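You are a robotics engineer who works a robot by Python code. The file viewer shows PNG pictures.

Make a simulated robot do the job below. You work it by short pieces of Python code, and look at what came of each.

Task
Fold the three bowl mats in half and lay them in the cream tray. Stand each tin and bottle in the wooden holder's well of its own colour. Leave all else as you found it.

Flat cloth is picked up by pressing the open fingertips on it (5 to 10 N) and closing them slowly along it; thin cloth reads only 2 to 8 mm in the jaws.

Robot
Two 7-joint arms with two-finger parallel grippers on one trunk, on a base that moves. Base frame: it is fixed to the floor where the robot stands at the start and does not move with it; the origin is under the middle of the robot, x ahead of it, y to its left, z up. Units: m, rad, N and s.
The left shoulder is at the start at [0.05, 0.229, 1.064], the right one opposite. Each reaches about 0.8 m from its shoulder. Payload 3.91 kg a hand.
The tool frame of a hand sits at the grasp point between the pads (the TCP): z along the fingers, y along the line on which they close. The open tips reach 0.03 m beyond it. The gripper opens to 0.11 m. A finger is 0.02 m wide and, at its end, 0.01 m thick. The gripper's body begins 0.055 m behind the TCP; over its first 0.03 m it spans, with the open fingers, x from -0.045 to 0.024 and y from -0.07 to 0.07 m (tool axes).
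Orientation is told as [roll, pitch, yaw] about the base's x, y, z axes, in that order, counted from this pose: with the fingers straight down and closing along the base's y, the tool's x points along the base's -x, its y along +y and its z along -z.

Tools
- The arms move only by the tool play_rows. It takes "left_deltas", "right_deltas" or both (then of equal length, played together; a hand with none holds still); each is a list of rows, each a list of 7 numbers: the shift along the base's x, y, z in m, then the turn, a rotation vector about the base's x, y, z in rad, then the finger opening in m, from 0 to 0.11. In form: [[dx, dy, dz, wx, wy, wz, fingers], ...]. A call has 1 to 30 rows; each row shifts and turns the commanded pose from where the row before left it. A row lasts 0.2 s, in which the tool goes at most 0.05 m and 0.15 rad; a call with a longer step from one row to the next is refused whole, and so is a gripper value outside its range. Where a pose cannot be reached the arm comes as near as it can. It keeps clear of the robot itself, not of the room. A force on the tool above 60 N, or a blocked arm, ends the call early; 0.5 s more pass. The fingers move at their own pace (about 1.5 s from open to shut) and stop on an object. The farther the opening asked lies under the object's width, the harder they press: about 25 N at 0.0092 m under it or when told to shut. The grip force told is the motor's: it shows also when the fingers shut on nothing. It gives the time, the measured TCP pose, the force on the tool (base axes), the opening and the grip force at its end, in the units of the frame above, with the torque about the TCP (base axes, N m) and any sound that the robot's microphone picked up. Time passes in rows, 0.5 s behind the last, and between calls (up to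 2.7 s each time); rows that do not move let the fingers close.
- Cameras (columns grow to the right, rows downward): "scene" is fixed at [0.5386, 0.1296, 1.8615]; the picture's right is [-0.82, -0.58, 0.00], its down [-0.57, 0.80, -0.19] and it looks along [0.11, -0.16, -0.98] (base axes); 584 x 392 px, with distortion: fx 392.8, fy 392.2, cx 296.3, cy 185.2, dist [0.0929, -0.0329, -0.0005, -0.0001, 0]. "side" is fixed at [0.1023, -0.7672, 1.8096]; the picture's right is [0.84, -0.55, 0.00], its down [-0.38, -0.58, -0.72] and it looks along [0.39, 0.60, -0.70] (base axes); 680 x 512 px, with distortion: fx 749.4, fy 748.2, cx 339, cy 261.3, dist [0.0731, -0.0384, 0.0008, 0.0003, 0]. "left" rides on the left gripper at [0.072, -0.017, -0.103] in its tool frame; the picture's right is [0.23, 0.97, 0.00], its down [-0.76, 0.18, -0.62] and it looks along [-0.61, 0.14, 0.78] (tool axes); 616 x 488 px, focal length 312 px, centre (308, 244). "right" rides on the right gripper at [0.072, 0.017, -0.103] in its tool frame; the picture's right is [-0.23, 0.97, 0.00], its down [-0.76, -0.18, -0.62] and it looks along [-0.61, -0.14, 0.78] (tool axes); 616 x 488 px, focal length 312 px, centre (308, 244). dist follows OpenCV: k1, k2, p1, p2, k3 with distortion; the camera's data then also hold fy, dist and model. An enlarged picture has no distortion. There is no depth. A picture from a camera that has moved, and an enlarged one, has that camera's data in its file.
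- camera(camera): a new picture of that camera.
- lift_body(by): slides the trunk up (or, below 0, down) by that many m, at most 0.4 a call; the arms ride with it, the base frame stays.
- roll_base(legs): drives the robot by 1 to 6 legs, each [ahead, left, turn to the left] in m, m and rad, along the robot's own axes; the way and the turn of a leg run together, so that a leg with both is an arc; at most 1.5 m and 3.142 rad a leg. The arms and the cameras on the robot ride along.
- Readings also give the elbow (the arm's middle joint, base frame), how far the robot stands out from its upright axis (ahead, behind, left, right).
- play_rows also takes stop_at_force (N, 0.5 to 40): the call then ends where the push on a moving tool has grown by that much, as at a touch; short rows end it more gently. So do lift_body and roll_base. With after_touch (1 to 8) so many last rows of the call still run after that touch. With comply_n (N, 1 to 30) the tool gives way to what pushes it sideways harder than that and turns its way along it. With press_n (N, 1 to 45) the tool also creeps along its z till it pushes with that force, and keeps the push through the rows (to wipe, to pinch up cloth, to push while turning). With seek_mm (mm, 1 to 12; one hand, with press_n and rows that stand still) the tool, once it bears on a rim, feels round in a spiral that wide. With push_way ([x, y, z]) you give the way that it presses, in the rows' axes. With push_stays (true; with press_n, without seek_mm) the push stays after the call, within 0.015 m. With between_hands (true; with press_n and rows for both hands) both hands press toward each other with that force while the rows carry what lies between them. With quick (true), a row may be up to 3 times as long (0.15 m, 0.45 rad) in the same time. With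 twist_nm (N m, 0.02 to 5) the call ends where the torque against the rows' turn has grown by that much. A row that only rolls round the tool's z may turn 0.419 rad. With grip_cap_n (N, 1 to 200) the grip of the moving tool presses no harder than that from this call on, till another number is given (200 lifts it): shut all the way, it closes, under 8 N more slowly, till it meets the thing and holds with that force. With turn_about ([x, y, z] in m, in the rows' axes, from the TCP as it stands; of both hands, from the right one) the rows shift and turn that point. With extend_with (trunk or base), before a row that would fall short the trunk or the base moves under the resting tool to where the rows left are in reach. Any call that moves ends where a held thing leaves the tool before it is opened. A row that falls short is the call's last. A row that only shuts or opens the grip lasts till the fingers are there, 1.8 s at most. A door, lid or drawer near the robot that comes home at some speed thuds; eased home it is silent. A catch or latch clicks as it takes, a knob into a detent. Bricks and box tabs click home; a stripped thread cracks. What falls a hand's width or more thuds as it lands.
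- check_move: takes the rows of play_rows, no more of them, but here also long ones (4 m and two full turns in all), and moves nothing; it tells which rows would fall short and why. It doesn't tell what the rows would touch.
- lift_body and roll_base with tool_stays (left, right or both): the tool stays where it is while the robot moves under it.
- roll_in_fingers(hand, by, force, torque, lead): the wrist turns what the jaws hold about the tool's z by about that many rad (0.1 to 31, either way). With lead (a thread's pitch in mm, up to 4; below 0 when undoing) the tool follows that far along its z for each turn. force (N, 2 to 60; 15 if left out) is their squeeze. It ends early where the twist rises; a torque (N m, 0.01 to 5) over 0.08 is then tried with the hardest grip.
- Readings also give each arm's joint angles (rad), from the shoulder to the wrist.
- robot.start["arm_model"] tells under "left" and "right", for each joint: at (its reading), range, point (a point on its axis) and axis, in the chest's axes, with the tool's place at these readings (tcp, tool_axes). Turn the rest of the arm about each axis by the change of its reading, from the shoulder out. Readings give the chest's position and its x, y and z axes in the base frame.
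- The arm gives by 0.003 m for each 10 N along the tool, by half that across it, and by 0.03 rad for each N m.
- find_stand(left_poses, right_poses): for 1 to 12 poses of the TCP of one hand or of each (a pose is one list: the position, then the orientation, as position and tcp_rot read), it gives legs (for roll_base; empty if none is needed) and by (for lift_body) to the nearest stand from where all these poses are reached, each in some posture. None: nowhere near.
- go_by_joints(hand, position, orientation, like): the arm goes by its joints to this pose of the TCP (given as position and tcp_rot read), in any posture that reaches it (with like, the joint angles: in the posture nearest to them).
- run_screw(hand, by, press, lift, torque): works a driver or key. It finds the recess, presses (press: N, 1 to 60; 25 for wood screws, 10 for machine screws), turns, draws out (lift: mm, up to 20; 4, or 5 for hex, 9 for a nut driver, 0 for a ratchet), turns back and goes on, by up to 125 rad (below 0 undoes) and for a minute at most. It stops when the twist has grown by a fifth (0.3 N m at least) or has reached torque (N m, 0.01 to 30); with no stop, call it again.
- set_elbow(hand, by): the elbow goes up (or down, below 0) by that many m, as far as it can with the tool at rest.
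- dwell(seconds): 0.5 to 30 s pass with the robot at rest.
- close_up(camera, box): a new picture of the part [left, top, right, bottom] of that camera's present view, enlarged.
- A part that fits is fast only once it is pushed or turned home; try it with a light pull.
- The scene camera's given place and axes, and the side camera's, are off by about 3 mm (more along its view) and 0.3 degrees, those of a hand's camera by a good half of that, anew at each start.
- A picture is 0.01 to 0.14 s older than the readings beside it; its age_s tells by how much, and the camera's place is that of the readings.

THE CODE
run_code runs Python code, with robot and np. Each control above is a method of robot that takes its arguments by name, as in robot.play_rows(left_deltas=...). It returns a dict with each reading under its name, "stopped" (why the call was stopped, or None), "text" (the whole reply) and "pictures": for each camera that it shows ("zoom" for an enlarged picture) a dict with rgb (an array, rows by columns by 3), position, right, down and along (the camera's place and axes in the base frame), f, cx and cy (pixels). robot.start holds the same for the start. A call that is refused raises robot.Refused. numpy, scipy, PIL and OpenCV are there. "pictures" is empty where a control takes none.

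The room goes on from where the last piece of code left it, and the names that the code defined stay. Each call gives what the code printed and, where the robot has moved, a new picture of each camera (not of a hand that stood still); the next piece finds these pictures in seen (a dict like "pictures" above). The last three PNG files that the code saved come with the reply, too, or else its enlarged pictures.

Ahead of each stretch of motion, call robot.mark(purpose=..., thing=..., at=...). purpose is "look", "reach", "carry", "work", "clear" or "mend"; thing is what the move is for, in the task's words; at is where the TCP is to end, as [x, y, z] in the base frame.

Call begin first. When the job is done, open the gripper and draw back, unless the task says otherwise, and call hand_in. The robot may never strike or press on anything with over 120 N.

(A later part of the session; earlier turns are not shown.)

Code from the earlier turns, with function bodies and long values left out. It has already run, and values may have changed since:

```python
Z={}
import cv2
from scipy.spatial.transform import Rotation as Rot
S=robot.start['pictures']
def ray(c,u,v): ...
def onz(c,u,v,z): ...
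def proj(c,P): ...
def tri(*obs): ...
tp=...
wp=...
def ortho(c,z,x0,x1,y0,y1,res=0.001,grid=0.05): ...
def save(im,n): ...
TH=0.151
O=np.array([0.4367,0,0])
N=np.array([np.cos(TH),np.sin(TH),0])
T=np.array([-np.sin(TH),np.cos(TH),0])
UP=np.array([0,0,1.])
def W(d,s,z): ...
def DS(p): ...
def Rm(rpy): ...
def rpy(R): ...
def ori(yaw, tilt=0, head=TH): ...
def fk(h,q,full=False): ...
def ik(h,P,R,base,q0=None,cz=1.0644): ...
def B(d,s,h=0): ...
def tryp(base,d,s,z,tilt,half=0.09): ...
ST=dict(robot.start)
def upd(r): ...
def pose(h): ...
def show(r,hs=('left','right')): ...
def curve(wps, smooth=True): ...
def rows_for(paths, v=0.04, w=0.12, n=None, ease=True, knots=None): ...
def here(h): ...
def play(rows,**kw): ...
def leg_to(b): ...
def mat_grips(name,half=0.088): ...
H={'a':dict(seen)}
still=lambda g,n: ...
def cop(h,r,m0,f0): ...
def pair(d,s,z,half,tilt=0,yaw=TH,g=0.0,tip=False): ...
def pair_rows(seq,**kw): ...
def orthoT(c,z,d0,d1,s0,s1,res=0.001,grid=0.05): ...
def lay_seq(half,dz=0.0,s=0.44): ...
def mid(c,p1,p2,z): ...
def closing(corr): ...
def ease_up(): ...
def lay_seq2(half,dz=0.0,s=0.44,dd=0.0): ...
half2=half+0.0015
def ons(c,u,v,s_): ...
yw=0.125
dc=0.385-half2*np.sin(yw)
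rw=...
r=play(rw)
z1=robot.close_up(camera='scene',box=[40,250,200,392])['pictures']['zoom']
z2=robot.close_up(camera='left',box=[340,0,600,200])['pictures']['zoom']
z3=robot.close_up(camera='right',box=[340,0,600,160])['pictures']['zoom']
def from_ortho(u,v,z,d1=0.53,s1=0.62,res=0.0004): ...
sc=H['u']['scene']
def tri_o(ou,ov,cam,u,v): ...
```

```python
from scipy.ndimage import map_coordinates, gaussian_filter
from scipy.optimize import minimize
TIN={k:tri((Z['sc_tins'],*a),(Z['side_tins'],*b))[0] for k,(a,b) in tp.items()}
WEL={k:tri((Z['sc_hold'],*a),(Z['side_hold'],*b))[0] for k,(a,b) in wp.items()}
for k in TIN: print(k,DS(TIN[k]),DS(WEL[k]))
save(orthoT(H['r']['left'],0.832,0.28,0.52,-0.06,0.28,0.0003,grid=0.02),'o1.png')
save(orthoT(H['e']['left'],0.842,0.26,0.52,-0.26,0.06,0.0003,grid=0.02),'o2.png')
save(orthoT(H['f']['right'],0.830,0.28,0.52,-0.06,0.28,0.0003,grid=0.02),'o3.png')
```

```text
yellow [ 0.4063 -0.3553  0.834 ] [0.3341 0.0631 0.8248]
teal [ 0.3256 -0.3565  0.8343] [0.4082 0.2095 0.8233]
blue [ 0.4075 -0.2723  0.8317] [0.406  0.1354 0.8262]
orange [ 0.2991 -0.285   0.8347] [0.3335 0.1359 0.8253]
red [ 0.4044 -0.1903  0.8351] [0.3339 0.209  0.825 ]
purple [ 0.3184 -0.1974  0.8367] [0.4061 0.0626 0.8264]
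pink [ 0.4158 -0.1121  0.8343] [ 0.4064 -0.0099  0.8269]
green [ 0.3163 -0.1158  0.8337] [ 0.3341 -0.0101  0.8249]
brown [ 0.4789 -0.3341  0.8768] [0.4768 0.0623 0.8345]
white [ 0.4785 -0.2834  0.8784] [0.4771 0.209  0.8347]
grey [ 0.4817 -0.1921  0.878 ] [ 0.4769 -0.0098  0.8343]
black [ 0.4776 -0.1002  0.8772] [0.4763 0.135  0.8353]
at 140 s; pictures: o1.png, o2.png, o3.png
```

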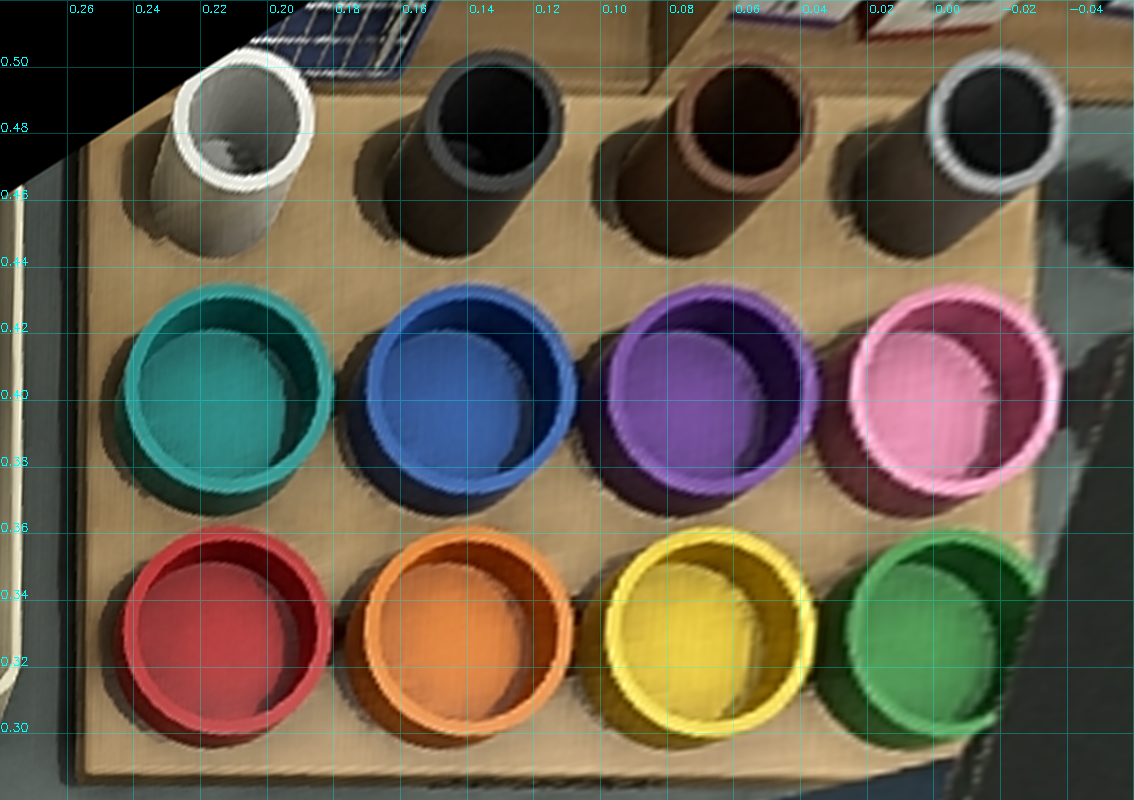

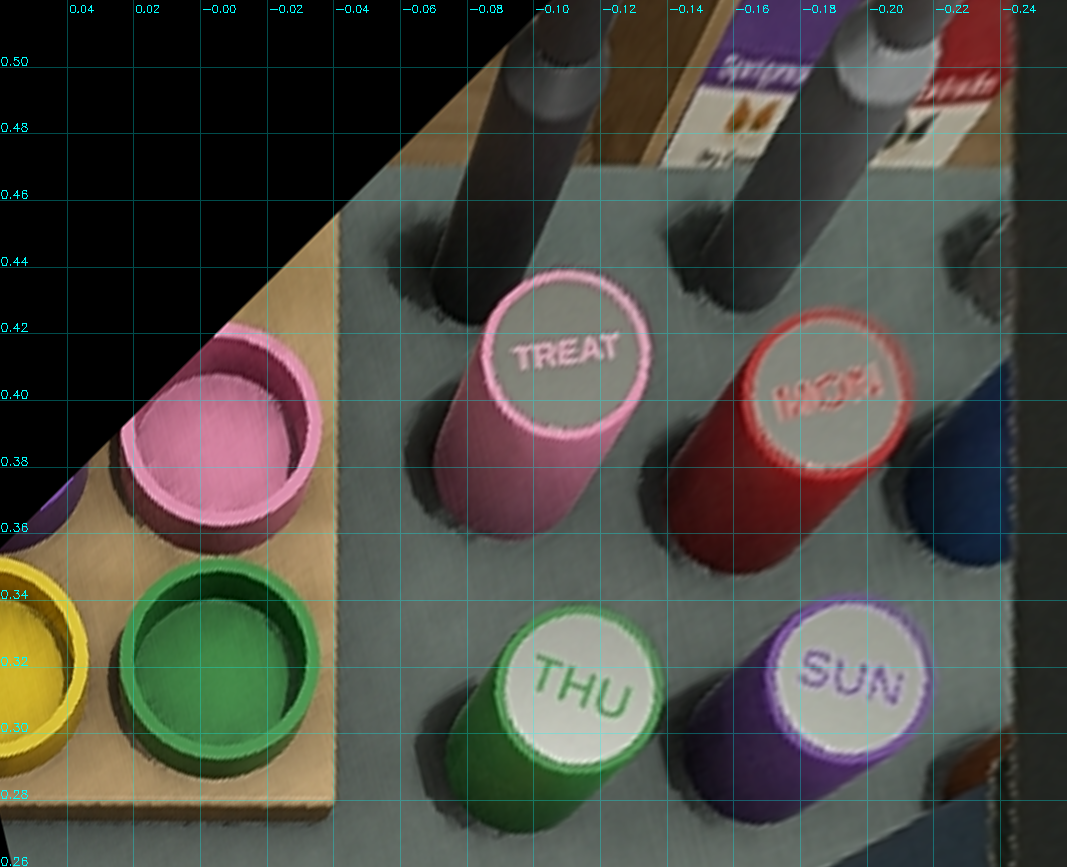

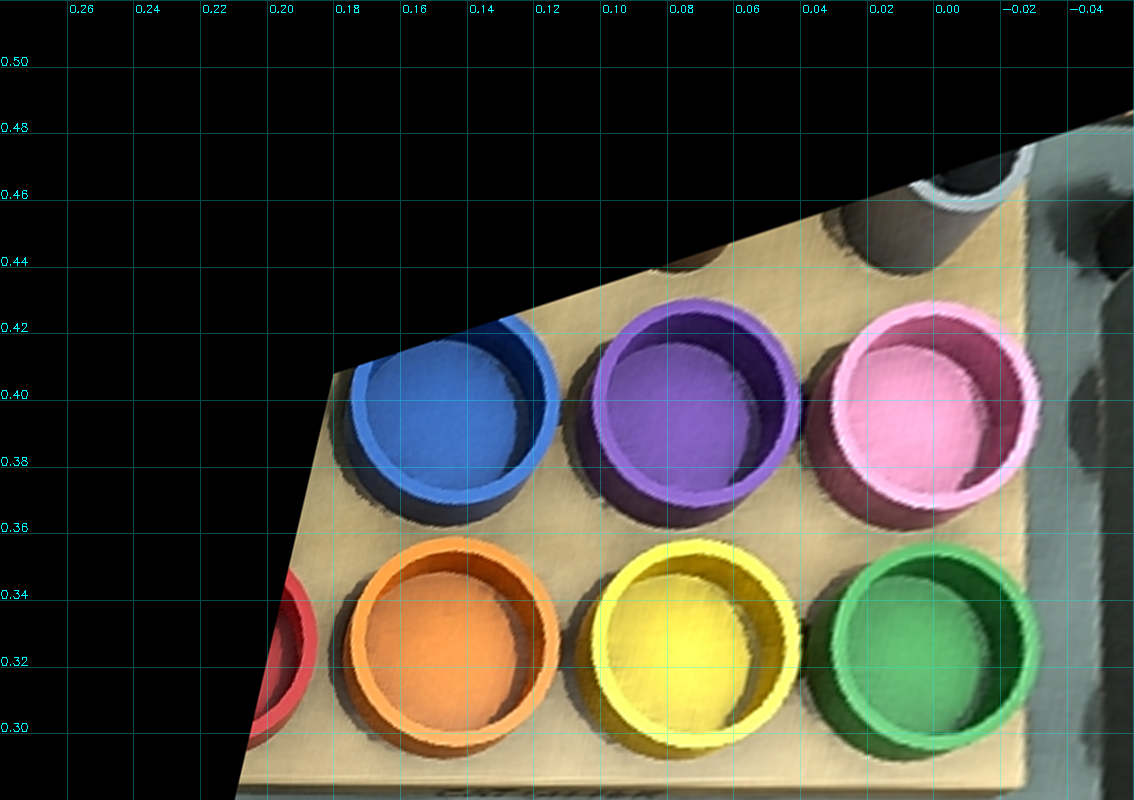

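```python
ZT=0.801; ZF=0.814
BOT=['brown','white','grey','black']; TINS=[k for k in TIN if k not in BOT]
# first guesses in the right hand's frame
off=np.array([-0.005,0.006])
PT={k:DS(TIN[k])[:2]+off for k in TIN}
WG={'green':(0,0),'yellow':(0,1),'orange':(0,2),'red':(0,3),'pink':(1,0),'purple':(1,1),'blue':(1,2),'teal':(1,3),'grey':(2,0),'brown':(2,1),'black':(2,2),'white':(2,3)}
PW={k:np.array([[0.3338,0.4065,0.4768][i],-0.010+0.073*j])+off for k,(i,j) in WG.items()}
def grip_pts(w):
    P=[]
    for sg in(-1,1):
        for z_ in np.arange(-0.055,0.0301,0.005):
            th=0.010 if z_>0.011 else 0.018
            for x_ in(-0.01,-0.005,0,0.005,0.01):
                for y_ in(0,th/2,th): P.append([x_,sg*(w/2+0.0018+y_),z_])
    for x_ in np.linspace(-0.045,0.024,8):
        for y_ in np.linspace(-0.07,0.07,15): P.append([x_,y_,-0.055])
    return np.array(P)
def cyls(k,ds,zb):
    return [(ds,0.015,zb,zb+0.064),(ds,0.0105,zb,zb+0.083)] if k in BOT else [(ds,0.0253,zb,zb+0.040)]
def clearance(p,R,w,obs):
    P=p+grip_pts(w)@R.T; Q=np.stack([(P-O)@N,(P-O)@T,P[:,2]],-1); best=(9,None)
    for k,(c,r_,z0,z1) in obs:
        dr=np.linalg.norm(Q[:,:2]-c,axis=1)-r_; dz=Q[:,2]-z1
        d=np.where((dr>0)&(dz>0),np.hypot(dr,dz),np.maximum(dr,dz)).min()
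        if d<best[0]: best=(round(float(d),4),k)
    return best
def gpose(k,ds,zb,yaw,lean):
    R=ori(TH+yaw,lean,TH+yaw)
    if k in BOT: return W(ds[0],ds[1],zb+0.050)-R[:,2]*0.017,R   # the pads' end region on the upper body
    return W(ds[0],ds[1],zb+0.051),R
order=['brown','white','grey','black','yellow','blue','red','pink','teal','orange','purple','green']
for i,k in enumerate(order):
    obsT=[(j,c) for j in order[i+1:] for c in cyls(j,PT[j],ZT)]
    obsW=[(j,c) for j in order[:i] for c in cyls(j,PW[j],ZF)]+[(j+'W',(PW[j],0.0205 if j in BOT else 0.0315,0,0.841 if j in BOT else 0.831)) for j in order if j!=k]
    ys=(-1.2,-0.9,-0.785,-0.6,-0.3,0,0.2); ln=0.3 if k in BOT else 0
    print(k,'pick',[clearance(*gpose(k,PT[k],ZT,y,ln),0.042 if k in BOT else 0.062,obsT)[0] for y in ys])
    print('    place',[clearance(*gpose(k,PW[k],ZF,y,ln),0.038 if k in BOT else 0.058,obsW)[0] for y in ys])
bx,by,bh=ST['robot x, y, heading']
o,d=ray(H['u']['side'],70,405); nrm=np.array([-np.sin(bh),np.cos(bh),0])
for lat in(0,-0.05):
    t_=((np.array([bx,by,0])+nrm*lat-o)@nrm)/(d@nrm); p=o+d*t_; print('pelvis front',(p-[bx,by,0])@[np.cos(bh),np.sin(bh),0],p[2])
```

```text
brown pick [0.016, 0.0086, 0.0056, -0.0006, -0.0065, -0.0049, -0.0044]
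    place [0.0195, 0.0222, 0.0241, 0.0242, 0.0229, 0.0234, 0.0225]
white pick [0.0155, 0.0216, 0.0253, 0.0287, 0.0332, 0.0355, 0.0333]
    place [0.0195, 0.0222, 0.0241, 0.0242, 0.0236, 0.0234, 0.0225]
grey pick [0.0171, 0.0217, 0.0249, 0.0287, 0.0306, 0.0361, 0.0355]
    place [0.0195, 0.0222, 0.0222, 0.0185, 0.0167, 0.0192, 0.0185]
black pick [0.0041, 0.0065, 0.0087, 0.013, 0.022, 0.0289, 0.0332]
    place [0.0195, 0.0222, 0.0222, 0.0185, 0.0167, 0.0192, 0.0177]
yellow pick [0.0055, 0.0161, 0.0215, 0.015, 0.0066, 0.007, 0.006]
    place [0.004, 0.0083, 0.0119, 0.0066, 0.004, 0.0041, 0.004]
blue pick [0.0322, 0.0309, 0.0251, 0.0164, 0.0065, 0.0061, 0.0052]
    place [0.004, 0.0083, 0.0119, 0.0066, 0.004, 0.0041, 0.004]
red pick [0.0099, 0.0181, 0.0141, 0.0068, 0.0023, 0.0024, 0.0037]
    place [0.004, 0.0083, 0.0119, 0.0066, 0.004, 0.0041, 0.004]
pink pick [0.0235, 0.0317, 0.0365, 0.0451, 0.0577, 0.0687, 0.0645]
    place [0.004, 0.0083, 0.0119, 0.0066, 0.004, 0.0041, 0.004]
teal pick [0.0481, 0.0379, 0.034, 0.027, 0.0125, 0.0015, 0.001]
    place [0.001, 0.0083, 0.0119, 0.0066, 0.001, 0.001, 0.001]
orange pick [0.0394, 0.025, 0.0204, 0.0148, 0.0134, 0.0127, 0.0156]
    place [0.001, 0.0083, 0.0119, 0.0066, 0.001, 0.001, 0.001]
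purple pick [0.0417, 0.0299, 0.0241, 0.0155, 0.0058, 0.0056, 0.0047]
    place [0.001, 0.0083, 0.0119, 0.0066, 0.001, 0.001, 0.001]
green pick [9, 9, 9, 9, 9, 9, 9]
    place [0.001, 0.0083, 0.0119, 0.0066, 0.001, 0.001, 0.001]
pelvis front 0.0006870934076507442 0.5909654291099882
pelvis front -0.017466784326004087 0.6558215081311178
at 140 s; pictures: none, as the robot has not moved
```

```python
order=['brown','white','grey','black','pink','blue','purple','teal','yellow','green','orange','red']
YAW={k:(-0.785,-0.785) for k in TINS}; YAW.update({'brown':(-1.05,-0.3),'white':(-0.6,0.0),'grey':(-0.55,-0.3),'black':(-0.35,-0.05)})
LEAN={k:(0.3 if k in BOT else 0.0) for k in TIN}
stand=B(-0.21,0.10,0.55); q0=ST['right_joint angles']
for i,k in enumerate(order):
    obsT=[(j,c) for j in order[i+1:] for c in cyls(j,PT[j],ZT)]
    obsW=[(j,c) for j in order[:i] for c in cyls(j,PW[j],ZF)]+[(j+'W',(PW[j],0.0205 if j in BOT else 0.0315,0,0.841 if j in BOT else 0.831)) for j in order if j!=k]
    for nm,ds,zb,y,obs,w in(('pick',PT[k],ZT,YAW[k][0],obsT,0.042 if k in BOT else 0.062),('place',PW[k],ZF,YAW[k][1],obsW,0.038 if k in BOT else 0.058)):
        p,R=gpose(k,ds,zb,y,LEAN[k]); q,e,er,el=ik('right',p,R,stand,q0); q2,e2,er2,_=ik('right',p+UP*0.1,R,stand,q0)
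        print(k,nm,clearance(p,R,w,obs),q.round(2),'%.3f %.3f'%(e,e2),q2[3].round(2),DS(el).round(2))
def hand_mask(c,h,extra=None):
    p,R=pose(h); w=ST[h+'_width']; m=np.ones(c['rgb'].shape[:2],np.uint8)
    boxes=[([-0.011,0.011],[sg*(w/2+0.0005),sg*(w/2+0.013)],[0.0,0.031]) for sg in(-1,1)]+[([-0.012,0.012],[sg*(w/2+0.0005),sg*(w/2+0.021)],[-0.055,0.012]) for sg in(-1,1)]+[([-0.04,0.026],[-0.085,0.085],[-0.062,-0.053])]
    for bx_,by_,bz_ in boxes:
        P=np.array([[x,y,z] for x in bx_ for y in by_ for z in bz_]); uv=proj(c,p+P@R.T)
        cv2.fillConvexPoly(m,cv2.convexHull(uv.astype(np.int32)),0)
    for P in extra or []: cv2.fillConvexPoly(m,cv2.convexHull(proj(c,P).astype(np.int32)),0)
    return cv2.erode(m,np.ones((3,3),np.uint8))
ANG=np.linspace(0,2*np.pi,120,endpoint=False)
def circ_pts(ctr,r,ex=None,ey=None):
    ex=np.array([1.,0,0]) if ex is None else ex; ey=np.array([0,1.,0]) if ey is None else ey
    return ctr+r*(np.cos(ANG)[:,None]*ex+np.sin(ANG)[:,None]*ey)
def fit_circle(c,ctr,radii,mask=None,win=0.006,free_z=False,dl=0.0005,cap=45):
    im=gaussian_filter(c['rgb'].astype(np.float32),(0.6,0.6,0)); Hh,Ww=im.shape[:2]; o=np.array(c['position'])
    def samp(P):
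        uv=proj(c,P).astype(np.float32); v=np.stack([map_coordinates(im[...,j],[uv[:,1],uv[:,0]],order=1) for j in range(3)],-1)
        ok=(uv[:,0]>1)&(uv[:,0]<Ww-2)&(uv[:,1]>1)&(uv[:,1]<Hh-2)
        if mask is not None: ok&=mask[np.clip(uv[:,1].astype(int),0,Hh-1),np.clip(uv[:,0].astype(int),0,Ww-1)]>0
        return v,ok
    def sc(C,info=False):
        P=np.concatenate([circ_pts(C,r+s_*dl) for s_ in(-1,1) for r in radii]); v,ok=samp(P); n=len(P)//2
        ok=ok[:n]&ok[n:]; g=np.linalg.norm(v[:n]-v[n:],axis=1); g=cap*np.tanh(g/cap)
        val=(g*ok).sum()/max(ok.sum(),0.2*n)
        return (val,ok.mean()) if info else val
    ctr=np.array(ctr,float); gs=np.arange(-win,win+1e-6,0.00075)
    best=max(((sc(ctr+[x,y,0]),x,y) for x in gs for y in gs)); C0=ctr+[best[1],best[2],0]
    def pt(x):
        C=C0+np.array([x[0],x[1],0])*1e-3
        return C+(C-o)/(C-o)[2]*x[2]*1e-3 if free_z else C
    n=3 if free_z else 2
    res=minimize(lambda x:-sc(pt(x)),np.zeros(n),method='Nelder-Mead',options={'initial_simplex':np.vstack([np.zeros(n),np.diag([0.4,0.4,1.5][:n])]),'xatol':0.02,'fatol':0.005})
    C=pt(res.x); return C,sc(C,True)
def draw(c,circs,box=None,k=2):
    im=cv2.resize(c['rgb'],None,fx=k,fy=k,interpolation=cv2.INTER_CUBIC); allp=[]
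    for C,r_ in circs:
        uv=(proj(c,circ_pts(C,r_))+0.5)*k-0.5; allp.append(uv)
        for u in uv[::3]: cv2.circle(im,(int(round(u[0])),int(round(u[1]))),1,(0,255,0) ,-1)
    a_=np.concatenate(allp); x0,y0=np.maximum(a_.min(0)-30*k,0).astype(int); x1,y1=(a_.max(0)+30*k).astype(int)
    return im[y0:y1,x0:x1]
# radii of the wells from a left-hand picture
c=H['r']['left']
for k in('red','teal','orange','blue','yellow','purple'):
    g=W(*(PW[k]+[0.002,-0.003]),0.832)
    C,s_=fit_circle(c,g,[0.0274,0.0313])
    prof=[]
    for r_ in np.arange(0.026,0.0331,0.0002):
        im=c['rgb'].astype(np.float32); f=lambda P:np.stack([map_coordinates(im[...,j],proj(c,P)[:,::-1].T,order=1) for j in range(3)],-1)
        prof.append(np.linalg.norm(f(circ_pts(C,r_+0.0004))-f(circ_pts(C,r_-0.0004)),axis=1).mean())
    prof=np.array(prof); rr=np.arange(0.026,0.0331,0.0002)
    print(k,DS(C),s_,rr[:17][prof[:17].argmax()],rr[17:][prof[17:].argmax()])
```

```text
brown pick (0.0126, 'white') [ 1.88  1.51 -1.96  1.16 -1.81  1.41 -1.87] 0.000 0.000 1.11 [ 0.15 -0.31  1.07]
brown place (0.0229, 'blackW') [ 1.9   0.87 -2.09  1.43 -1.63  1.29 -1.74] 0.000 0.000 1.38 [ 0.25 -0.15  1.12]
white pick (0.0287, 'grey') [ 1.86  1.56 -1.91  1.35 -1.8   1.34 -2.17] 0.000 0.000 1.31 [ 0.13 -0.32  1.06]
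white place (0.0234, 'blackW') [ 1.77  0.5  -1.98  1.11 -1.55  1.25 -1.98] 0.000 0.000 1.05 [ 0.26 -0.04  1.11]
grey pick (0.0287, 'black') [ 1.91  1.44 -2.01  1.47 -1.79  1.35 -1.98] 0.000 0.000 1.43 [ 0.16 -0.3   1.08]
grey place (0.0167, 'brown') [ 1.95  1.07 -2.1   1.53 -1.68  1.29 -1.83] 0.000 0.000 1.47 [ 0.22 -0.21  1.11]
black pick (0.0205, 'pink') [ 1.94  1.29 -2.08  1.55 -1.75  1.3  -1.95] 0.000 0.000 1.52 [ 0.19 -0.27  1.09]
black place (0.0191, 'brown') [ 1.84  0.72 -2.03  1.32 -1.59  1.24 -1.93] 0.000 0.000 1.27 [ 0.26 -0.11  1.12]
pink pick (0.0141, 'red') [ 1.86  1.38 -1.98  1.57 -1.52  1.45 -1.64] 0.000 0.000 1.54 [ 0.17 -0.29  1.08]
pink place (0.0119, 'greenW') [ 1.86  1.16 -1.99  1.6  -1.46  1.42 -1.4 ] 0.000 0.000 1.55 [ 0.21 -0.23  1.1 ]
blue pick (0.0233, 'yellow') [ 1.83  1.65 -1.87  1.4  -1.58  1.52 -2.05] 0.000 0.000 1.37 [ 0.11 -0.34  1.06]
blue place (0.0119, 'orangeW') [ 1.77  0.76 -1.92  1.38 -1.39  1.39 -1.23] 0.000 0.000 1.33 [ 0.26 -0.12  1.1 ]
purple pick (0.0204, 'orange') [ 1.76  1.82 -1.8   1.92 -1.63  1.55 -1.7 ] 0.000 0.000 1.89 [ 0.06 -0.36  1.05]
purple place (0.0119, 'yellowW') [ 1.82  0.97 -1.96  1.52 -1.42  1.4  -1.3 ] 0.000 0.000 1.47 [ 0.24 -0.18  1.1 ]
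teal pick (0.0215, 'yellow') [ 1.71  1.97 -1.71  1.55 -1.62  1.55 -2.22] 0.000 0.000 1.52 [ 0.02 -0.37  1.05]
teal place (0.0119, 'redW') [ 1.71  0.54 -1.87  1.16 -1.37  1.41 -1.21] 0.000 0.000 1.11 [ 0.26 -0.05  1.1 ]
yellow pick (0.0904, 'orange') [ 1.82  1.69 -1.85  1.18 -1.58  1.53 -2.31] 0.000 0.000 1.14 [ 0.1  -0.34  1.05]
yellow place (0.0119, 'purpleW') [ 1.88  1.07 -1.99  1.84 -1.47  1.39 -1.07] 0.000 0.000 1.8 [ 0.23 -0.21  1.11]
green pick (0.0797, 'red') [ 1.82  1.64 -1.88  2.01 -1.61  1.52 -1.44] 0.000 0.000 1.97 [ 0.11 -0.34  1.06]
green place (0.0119, 'pinkW') [ 1.9   1.3  -1.99  1.92 -1.52  1.45 -1.2 ] 0.000 0.000 1.88 [ 0.19 -0.27  1.09]
orange pick (0.0654, 'red') [ 1.7   2.01 -1.72  1.84 -1.63  1.56 -1.97] 0.000 0.000 1.81 [ 0.01 -0.37  1.05]
orange place (0.0119, 'blueW') [ 1.83  0.84 -1.96  1.7  -1.42  1.36 -0.99] 0.000 0.000 1.66 [ 0.25 -0.14  1.11]
red pick (9, None) [ 1.85  1.56 -1.92  1.56 -1.57  1.5  -1.81] 0.000 0.000 1.53 [ 0.13 -0.32  1.06]
red place (0.0119, 'tealW') [ 1.78  0.61 -1.91  1.51 -1.39  1.37 -0.96] 0.000 0.000 1.47 [ 0.26 -0.07  1.11]
red [0.3309 0.2119 0.832 ] (np.float64(32.11412353515625), np.float64(1.0)) 0.026999999999999993 0.031199999999999967
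teal [0.4037 0.2114 0.832 ] (np.float64(34.609065755208334), np.float64(1.0)) 0.026999999999999993 0.03139999999999997
orange [0.3307 0.1395 0.832 ] (np.float64(33.84043782552083), np.float64(1.0)) 0.026999999999999993 0.03139999999999997
blue [0.4034 0.1389 0.832 ] (np.float64(31.801835123697916), np.float64(1.0)) 0.026999999999999993 0.03139999999999997
yellow [0.3305 0.067  0.832 ] (np.float64(36.10653076171875), np.float64(1.0)) 0.026999999999999993 0.03139999999999997
purple [0.4032 0.0664 0.832 ] (np.float64(29.273622639973958), np.float64(1.0)) 0.026999999999999993 0.03139999999999997
at 140 s; pictures: none, as the robot has not moved
```

```python
def go(wps,h='right',check=True,**kw):
    pk={k:kw.pop(k) for k in list(kw) if k in('v','w','n','ease','knots')}
    rw=rows_for({h:[here(h)]+wps},**pk)
    if check:
        ck=robot.check_move(**rw)['text']
        if not ck.startswith('every'): raise RuntimeError(ck)
    return play(rw,**kw)
def slerp(Ra,Rb,f): return Rot.from_rotvec(Rot.from_matrix(Rb@Ra.T).as_rotvec()*f).as_matrix()@Ra
k='brown'
p,R=gpose(k,PT[k],ZT,YAW[k][0],LEAN[k])
robot.mark(purpose='reach',thing='brown bottle',at=list(p))
r=upd(robot.roll_base(legs=[leg_to(stand)])); show(r); print(DS(r['robot x, y, heading'][:2]))
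if r['stopped'] is None:
    hv=p-R[:,2]*0.068
    r=go([(W(0.33,-0.1,0.975),slerp(pose('right')[1],R,0.7),0.044),(hv,R,0.044)],v=0.042); show(r,['right'])
```

```text
t 142.7 stopped None base [0.2107, 0.0661, 0.708] chest z 1.0679
  left dsz [0.1621 0.522  0.9656] rot [0.253, -0.004, -0.916] F [0.0, 0.2, -0.1] w 0.0389 g 0.2 q [1.662, 0.635, -1.442, 1.597, 1.45, -1.595, -0.665]
  right dsz [0.2524 0.3602 0.9627] rot [0.252, 0.002, -0.908] F [-0.4, 0.0, -0.1] w 0.0386 g 0.0 q [1.932, 0.237, -1.827, 1.424, -1.433, 1.367, -0.374]
  | stops so far: 1
[-0.2135  0.0993  0.    ]
t 147.2 stopped None base [0.2108, 0.0659, 0.708] chest z 1.0676
  right dsz [ 0.4618 -0.3071  0.9325] rot [0.0, -0.299, -0.899] F [-0.4, -0.1, 0.0] w 0.0447 g 0.2 q [2.011, 1.52, -1.883, 1.222, -1.881, 1.613, -1.868]
  | right joints allow a turn about the tool's z of: [4.712, -1.047] / stops so far: 1
at 147 s; pictures: scene, right, left, side
```

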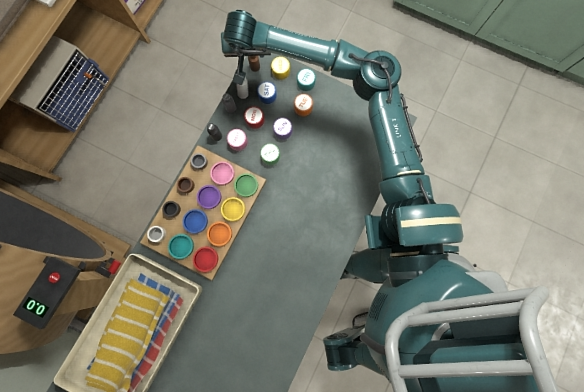

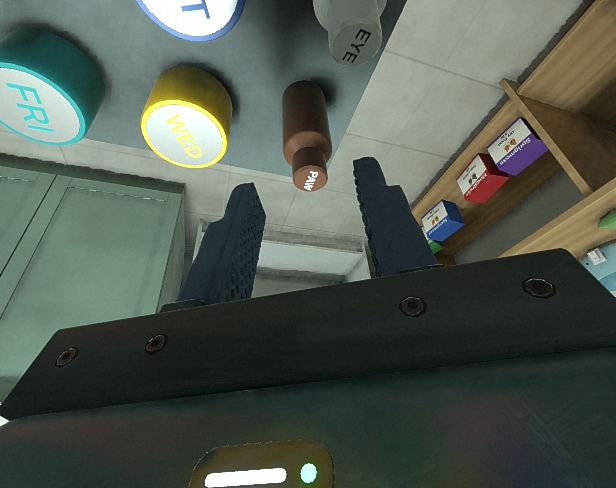

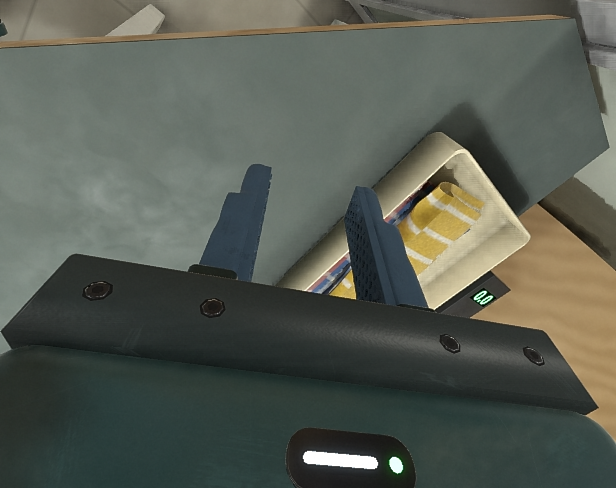

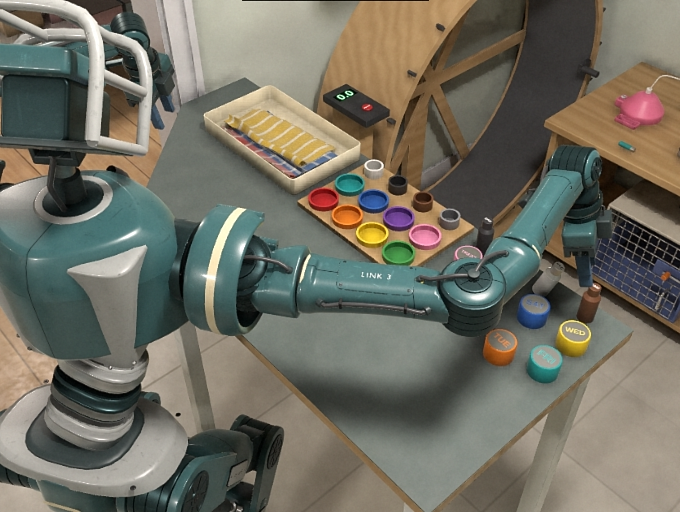

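```python
H['v']=dict(seen)
za=robot.close_up(camera='side',box=[490,220,630,350])['pictures']['zoom']
zb=robot.close_up(camera='scene',box=[200,20,310,130])['pictures']['zoom']
zc=robot.close_up(camera='right',box=[220,0,440,210])['pictures']['zoom']
```

```text
at 148 s; pictures: 191_zoom.png, 192_zoom.png, 193_zoom.png
```

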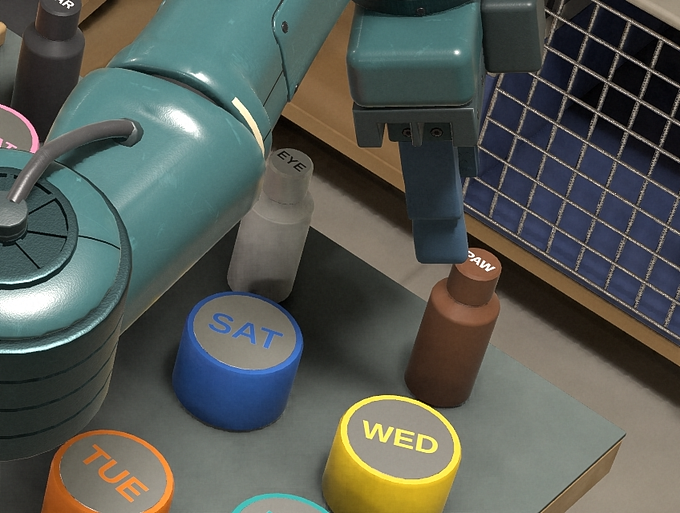

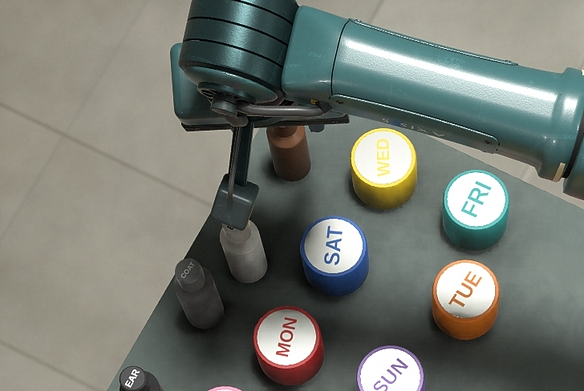

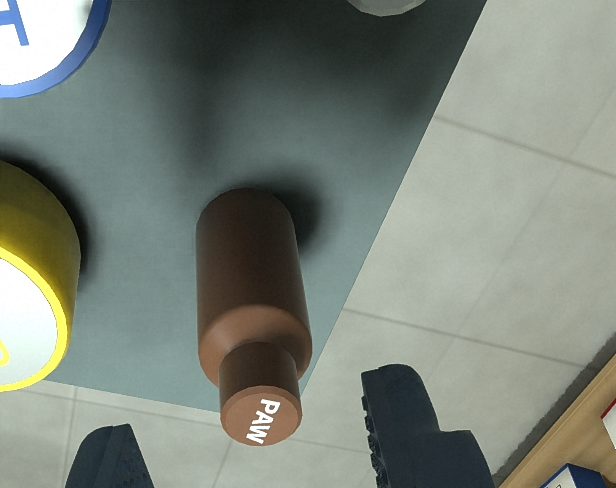

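```python
c=seen['right']
p_,e=tri((za,291,160),(c,355,46)); print('white now',DS(p_),e,' was',DS(TIN['white']))
p_,e=tri((za,478,262),(zc,261,415)); print('brown',DS(p_),e)
print('brown cap by hand cam',DS(onz(zc,261,415,0.884)))
for kk,uv in (('yellow',(383,159)),('teal',(477,197)),('blue',(333,246)),('orange',(465,290)),('red',(287,337))): print(kk,DS(onz(zb,*uv,0.8345)),DS(TIN[kk]))
print('grey',DS(onz(zb,188,270,0.878)),DS(TIN['grey']),'black',DS(onz(zb,132,377,0.878)),DS(TIN['black']))
a_=S['scene']['rgb'].astype(int); b_=seen['scene']['rgb'].astype(int)
save(cv2.resize(np.hstack([a_[20:300,120:340],b_[20:300,120:340]]).astype(np.uint8),None,fx=2.5,fy=2.5,interpolation=cv2.INTER_CUBIC),'o1.png')
m=hand_mask(c,'right')
C,s_=fit_circle(zc,W(*PT['brown'],0.884),[0.0102],free_z=False,dl=0.0004); print(DS(C),s_)
save(draw(zc,[(C,0.0102),(C-UP*0.083,0.0147),(C-UP*0.026,0.0147)],k=2),'o2.png')
Cy,s_=fit_circle(c,W(*PT['yellow'],0.841),[0.0222],mask=m); print('yellow',DS(Cy),s_,PT['yellow'])
save(draw(c,[(Cy,0.0222),(Cy,0.025),(Cy-UP*0.04,0.025)],k=4),'o3.png')
```

```text
white now [ 0.4613 -0.25    0.8923] 0.005317244900173285  was [ 0.4785 -0.2834  0.8784]
brown [ 0.4771 -0.3334  0.8761] 0.002099927240345226
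brown cap by hand cam [ 0.4724 -0.3246  0.884 ]
yellow [ 0.4059 -0.3545  0.8345] [ 0.4063 -0.3553  0.834 ]
teal [ 0.326  -0.3589  0.8345] [ 0.3256 -0.3565  0.8343]
blue [ 0.4071 -0.2723  0.8345] [ 0.4075 -0.2723  0.8317]
orange [ 0.2999 -0.2859  0.8345] [ 0.2991 -0.285   0.8347]
red [ 0.404  -0.1908  0.8345] [ 0.4044 -0.1903  0.8351]
grey [ 0.4816 -0.1911  0.878 ] [ 0.4817 -0.1921  0.878 ] black [ 0.4781 -0.1002  0.878 ] [ 0.4776 -0.1002  0.8772]
[ 0.4723 -0.3246  0.884 ] (np.float64(29.90069580078125), np.float64(1.0))
yellow [ 0.4012 -0.3483  0.841 ] (np.float64(37.76013997395833), np.float64(1.0)) [ 0.4013 -0.3493]
at 148 s; pictures: o1.png, o2.png, o3.png
```

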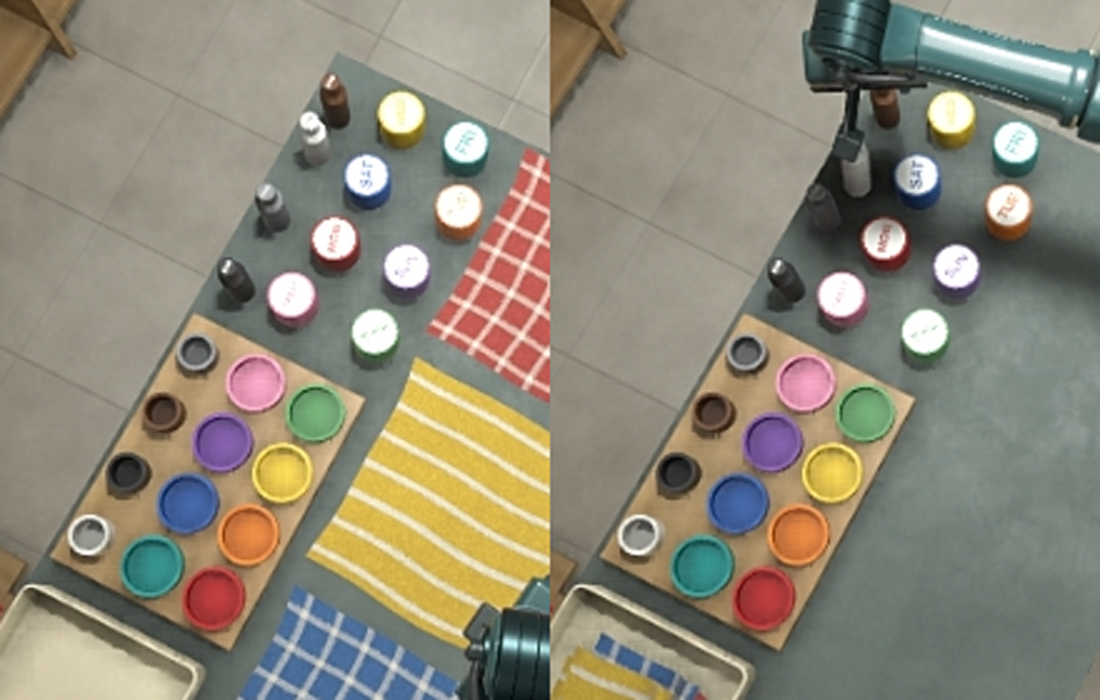

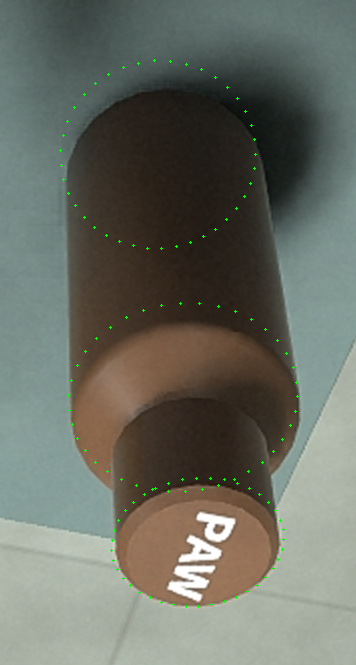

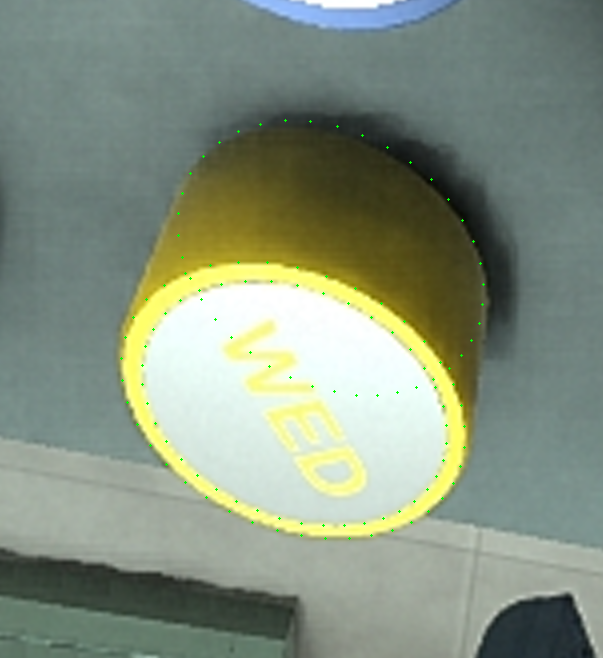

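```python
def sil(c,base,prof,ax=UP):
    # outline points and normals of a body of revolution: union of hulls of its segments
    ex=np.cross(ax,[0,1.,0]); ex/=np.linalg.norm(ex); ey=np.cross(ax,ex)
    rings=[proj(c,circ_pts(base+ax*z_,r_,ex,ey)) for z_,r_ in prof]
    hulls=[cv2.convexHull(np.vstack([rings[i],rings[i+1]]).astype(np.float32))[:,0] for i in range(len(rings)-1)]
    P=[];Nn=[]
    for i,h_ in enumerate(hulls):
        h2=np.vstack([h_,h_[:1]]); L=np.r_[0,np.cumsum(np.linalg.norm(np.diff(h2,axis=0),axis=1))]
        t_=np.arange(0,L[-1],3.0); pts=np.stack([np.interp(t_,L,h2[:,0]),np.interp(t_,L,h2[:,1])],-1)
        d=np.roll(pts,-1,0)-np.roll(pts,1,0); n=np.stack([d[:,1],-d[:,0]],-1); n/=np.linalg.norm(n,axis=1,keepdims=True)+1e-9
        n*=np.sign(((pts-h_.mean(0))*n).sum(1))[:,None]
        keep=np.ones(len(pts),bool)
        for j,g in enumerate(hulls):
            if j!=i: keep&=np.array([cv2.pointPolygonTest(g,(float(a_),float(b_)),True)<0.3 for a_,b_ in pts])
        P.append(pts[keep]);Nn.append(n[keep])
    return np.vstack(P),np.vstack(Nn)
def sil_score(c,im,base,prof,ax=UP,mask=None,dl=1.5,cap=25):
    P,n=sil(c,base,prof,ax); Hh,Ww=im.shape[:2]
    f=lambda Q:np.stack([map_coordinates(im[...,j],[Q[:,1],Q[:,0]],order=1,mode='nearest') for j in range(3)],-1)
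    g=np.linalg.norm(f(P+n*dl)-f(P-n*dl),axis=1); ok=(P[:,0]>2)&(P[:,0]<Ww-3)&(P[:,1]>2)&(P[:,1]<Hh-3)
    if mask is not None: ok&=mask[np.clip(P[:,1].astype(int),0,Hh-1),np.clip(P[:,0].astype(int),0,Ww-1)]>0
    return (cap*np.tanh(g/cap)*ok).sum()/max(ok.sum(),20)
def bprof(R_=0.015,hb=0.053,rc=0.0098,ht=0.079): return [(0.0008,R_),(hb,R_),(hb+0.007,rc),(ht,rc)]
def draw_sil(c,base,prof,ax=UP,k=2,extra=()):
    im=cv2.resize(c['rgb'],None,fx=k,fy=k,interpolation=cv2.INTER_CUBIC); P,_=sil(c,base,prof,ax); P=np.vstack([P]+[proj(c,circ_pts(C,r_))[::3] for C,r_ in extra]); P=(P+0.5)*k-0.5
    for u in P: cv2.circle(im,(int(round(u[0])),int(round(u[1]))),1,(0,255,0),-1)
    x0,y0=np.maximum(P.min(0)-40*k,0).astype(int); x1,y1=(P.max(0)+40*k).astype(int)
    return im[y0:y1,x0:x1]
imz=gaussian_filter(zc['rgb'].astype(np.float32),(0.8,0.8,0))
b0=W(0.4736,-0.3272,ZT)
def fobj(x): return -sil_score(zc,imz,b0+np.array([x[0],x[1],0])*1e-3,bprof(0.015+x[2]*1e-3,0.053+x[3]*1e-3,0.0098+x[4]*1e-3,0.079+x[5]*1e-3))
best=None
for st in ([0,0,0,0,0,0],[0.5,-0.5,0,0,0,-1],[-0.5,0.5,0,1,0,1]):
    res=minimize(fobj,np.array(st,float),method='Nelder-Mead',options={'initial_simplex':np.array(st)+np.vstack([np.zeros(6),np.diag([0.5,0.5,0.3,1,0.3,1])]),'xatol':0.03,'fatol':0.01,'maxfev':350})
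    print(res.x,res.fun)
    if best is None or res.fun<best.fun: best=res
x=best.x; bb=b0+np.array([x[0],x[1],0])*1e-3; BP=bprof(0.015+x[2]*1e-3,0.053+x[3]*1e-3,0.0098+x[4]*1e-3,0.079+x[5]*1e-3); print(DS(bb),BP)
save(draw_sil(zc,bb,BP),'o1.png')
```

```text
[ 0.7867 -1.0006  0.1871  2.2682  0.187   0.2727] -23.736584078881048
[ 0.7842 -0.9973  0.1906  2.2249  0.1843  0.2711] -23.736355689264112
[ 0.3068 -0.6283 -0.2299  3.8144 -0.0775  0.9961] -23.205735729586692
[ 0.4742 -0.3283  0.801 ] [(0.0008, np.float64(0.015187112244050843)), (np.float64(0.05526820383648836), np.float64(0.015187112244050843)), (np.float64(0.06226820383648836), np.float64(0.009987046150616172)), (np.float64(0.0792726541943169), np.float64(0.009987046150616172))]
at 148 s; pictures: o1.png
```

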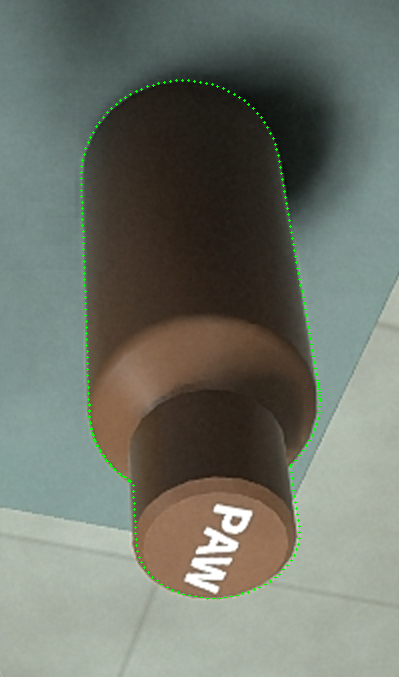

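```python
BP=bprof(0.0151,0.0552,0.010,0.0793)
PT['white']=np.array([0.466,-0.243])
k='brown'; PT[k]=DS(bb)[:2]
p,R=gpose(k,PT[k],ZT,YAW[k][0],LEAN[k])
r=go([(p,R,0.044)],v=0.02,stop_at_force=6) if False else go([(p,R,0.044)],v=0.018); show(r,['right']); print(DS(p))
cpre=robot.camera(camera='right')['pictures']['right']; ppre=pose('right')
r=play({'right_deltas':still(0.0,1)},grip_cap_n=12); show(r,['right'])
save(cpre['rgb'],'a.png')
```

```text
t 149.4 stopped None base [0.2108, 0.0659, 0.708] chest z 1.0676
  right dsz [ 0.4714 -0.3241  0.8673] rot [0.002, -0.299, -0.902] F [-0.3, -0.1, 0.1] w 0.0447 g 0.0 q [1.855, 1.503, -1.953, 1.134, -1.798, 1.395, -1.874]
  | right joints allow a turn about the tool's z of: [4.887, -1.047] / stops so far: 1
[ 0.4717 -0.3239  0.8672]
t 150.7 stopped None base [0.2108, 0.0659, 0.708] chest z 1.0676
  right dsz [ 0.4715 -0.324   0.8673] rot [0.002, -0.299, -0.902] F [-0.5, -0.1, 0.1] w 0.0287 g 12.0 q [1.855, 1.503, -1.953, 1.134, -1.798, 1.395, -1.874]
  | right joints allow a turn about the tool's z of: [4.887, -1.047] / stops so far: 1
at 151 s; pictures: scene, right, side, a.png
```

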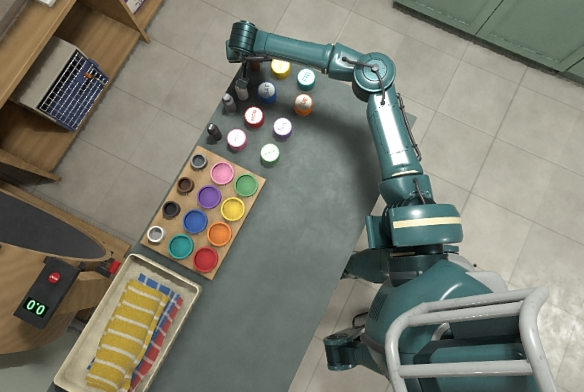

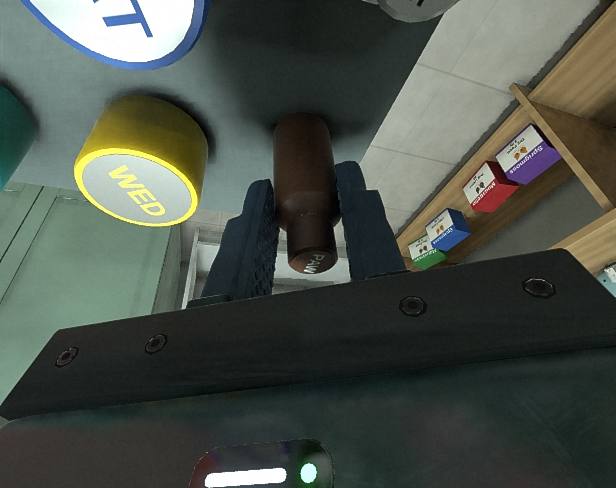

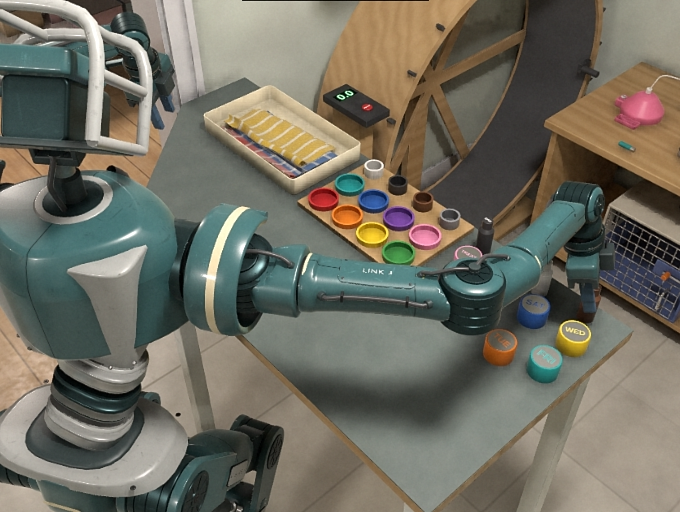

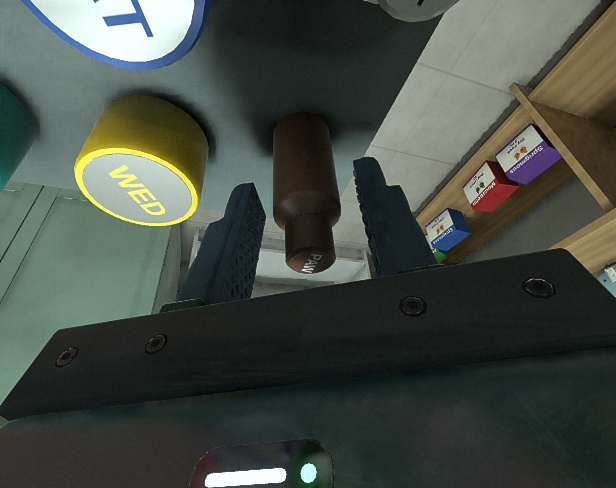

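```python
def smooth(c,s=0.6): return gaussian_filter(c['rgb'].astype(np.float32),(s,s,0))
def fit_bottle(c,b0,ax=UP,mask=None,win=0.004,dl=1.0):
    im=smooth(c); gs=np.arange(-win,win+1e-6,0.001)
    P,n=sil(c,b0,BP,ax)
    best=max(((sil_score(c,im,b0+[x,y,0],BP,ax,mask,dl*1.5),x,y) for x in gs for y in gs)); b1=b0+[best[1],best[2],0]
    res=minimize(lambda x:-sil_score(c,im,b1+np.array([x[0],x[1],0])*1e-3,BP,ax,mask,dl),np.zeros(2),method='Nelder-Mead',options={'initial_simplex':np.vstack([np.zeros(2),np.eye(2)*0.4]),'xatol':0.03,'fatol':0.01})
    return b1+np.array([res.x[0],res.x[1],0])*1e-3,-res.fun
b_,s_=fit_bottle(cpre,W(*PT[k],ZT),win=0.002); print(DS(b_),s_)
p0,Rg=pose('right'); HELD={'b':Rg.T@(b_-p0),'ax':Rg.T@UP}; print(HELD)
def place_pose(k,ds,zb,yaw):
    R=ori(TH+yaw,LEAN[k],TH+yaw); return W(ds[0],ds[1],zb)-R@HELD['b'],R
pp,Rp=place_pose(k,PW[k],ZF,YAW[k][1])
robot.mark(purpose='carry',thing='brown bottle',at=list(pp))
r=go([(p0+UP*0.06,Rg,0.0),(p0+UP*0.108+T*0.03,slerp(Rg,Rp,0.08),0.0),(W(0.455,-0.08,p0[2]+0.115),slerp(Rg,Rp,0.7),0.0),(pp+UP*0.068,Rp,0.0)],v=0.036); show(r,['right'])
```

```text
[ 0.4739 -0.3293  0.801 ] 22.317010866715606
{'b': array([ 0.0141, -0.0007,  0.065 ]), 'ax': array([-0.2946,  0.0019, -0.9556])}
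t 154.4 stopped None base [0.2108, 0.0659, 0.708] chest z 1.0682
  right dsz [0.4662 0.0722 0.9481] rot [-0.007, -0.3, -0.145] F [-0.5, -0.3, -0.4] w 0.0287 g 12.1 q [1.861, 0.895, -1.822, 1.398, -1.682, 1.515, -1.806]
  | right joints allow a turn about the tool's z of: [4.712, -1.047] / stops so far: 1
at 154 s; pictures: scene, right, side
```

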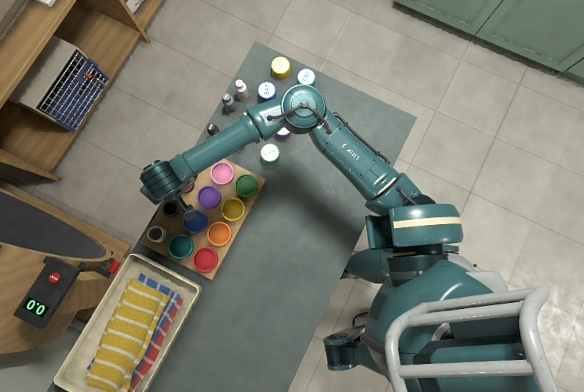

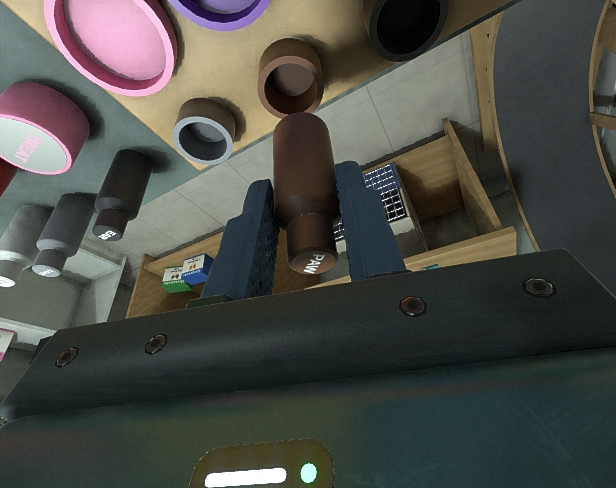

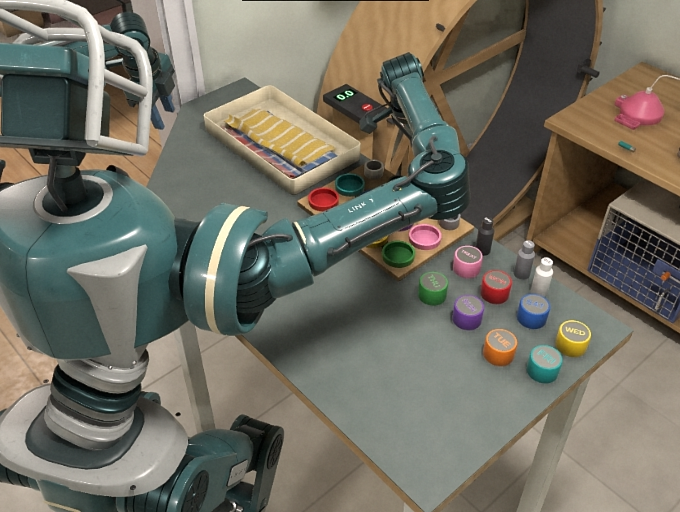

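```python
H['w']=dict(seen); c=seen['right']
p_,e=tri((seen['side'],547,262),(seen['scene'],240,83)); print('white',DS(p_),e)
def radprof(c,C,r0,r1):
    im=c['rgb'].astype(np.float32); f=lambda P:np.stack([map_coordinates(im[...,j],proj(c,P)[:,::-1].T,order=1) for j in range(3)],-1)
    rr=np.arange(r0,r1,0.0001); pr=np.array([np.linalg.norm(f(circ_pts(C,r_+0.0003))-f(circ_pts(C,r_-0.0003)),axis=1).mean() for r_ in rr]); h_=len(rr)//2
    return rr[:h_][pr[:h_].argmax()].round(4),rr[h_:][pr[h_:].argmax()].round(4)
Cs={}
for kk in('grey','brown','black'):
    Cs[kk],s_=fit_circle(c,W(*PW[kk],0.840),[0.0168,0.0207],win=0.005,cap=25); print(kk,DS(Cs[kk]),s_,radprof(c,Cs[kk],0.0145,0.023),PW[kk])
print('spacing',np.linalg.norm(Cs['grey']-Cs['brown']),np.linalg.norm(Cs['black']-Cs['brown']))
Cp,s_=fit_circle(c,W(*PW['pink'],0.830),[0.0272,0.0314],free_z=True); print('pink',DS(Cp),s_)
p1,R1=pose('right'); m=hand_mask(c,'right')
b_,s_=fit_bottle(c,p1+R1@HELD['b'],R1@HELD['ax'],mask=m,win=0.002); print('held',R1.T@(b_-p1),s_)
save(draw_sil(c,b_,BP,R1@HELD['ax'],k=3,extra=[(Cs[j],r_) for j in Cs for r_ in(0.0168,0.0207)]),'o1.png')
```

```text
white [ 0.4678 -0.242   0.8758] 0.0004887401828533671
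grey [ 0.4668 -0.0049  0.84  ] (np.float64(21.8005859375), np.float64(1.0)) (np.float64(0.016), np.float64(0.0202)) [ 0.4718 -0.004 ]
brown [0.4675 0.067  0.84  ] (np.float64(17.322566731770834), np.float64(1.0)) (np.float64(0.0161), np.float64(0.0203)) [0.4718 0.069 ]
black [0.4674 0.1399 0.84  ] (np.float64(18.134870256696427), np.float64(0.6416666666666667)) (np.float64(0.0165), np.float64(0.0208)) [0.4718 0.142 ]
spacing 0.071925974066633 0.07293489671148054
pink [ 0.398  -0.0063  0.8277] (np.float64(42.37553013392857), np.float64(0.7291666666666666))
held [ 0.0141 -0.0004  0.065 ] 23.954404532191266
at 154 s; pictures: o1.png
```

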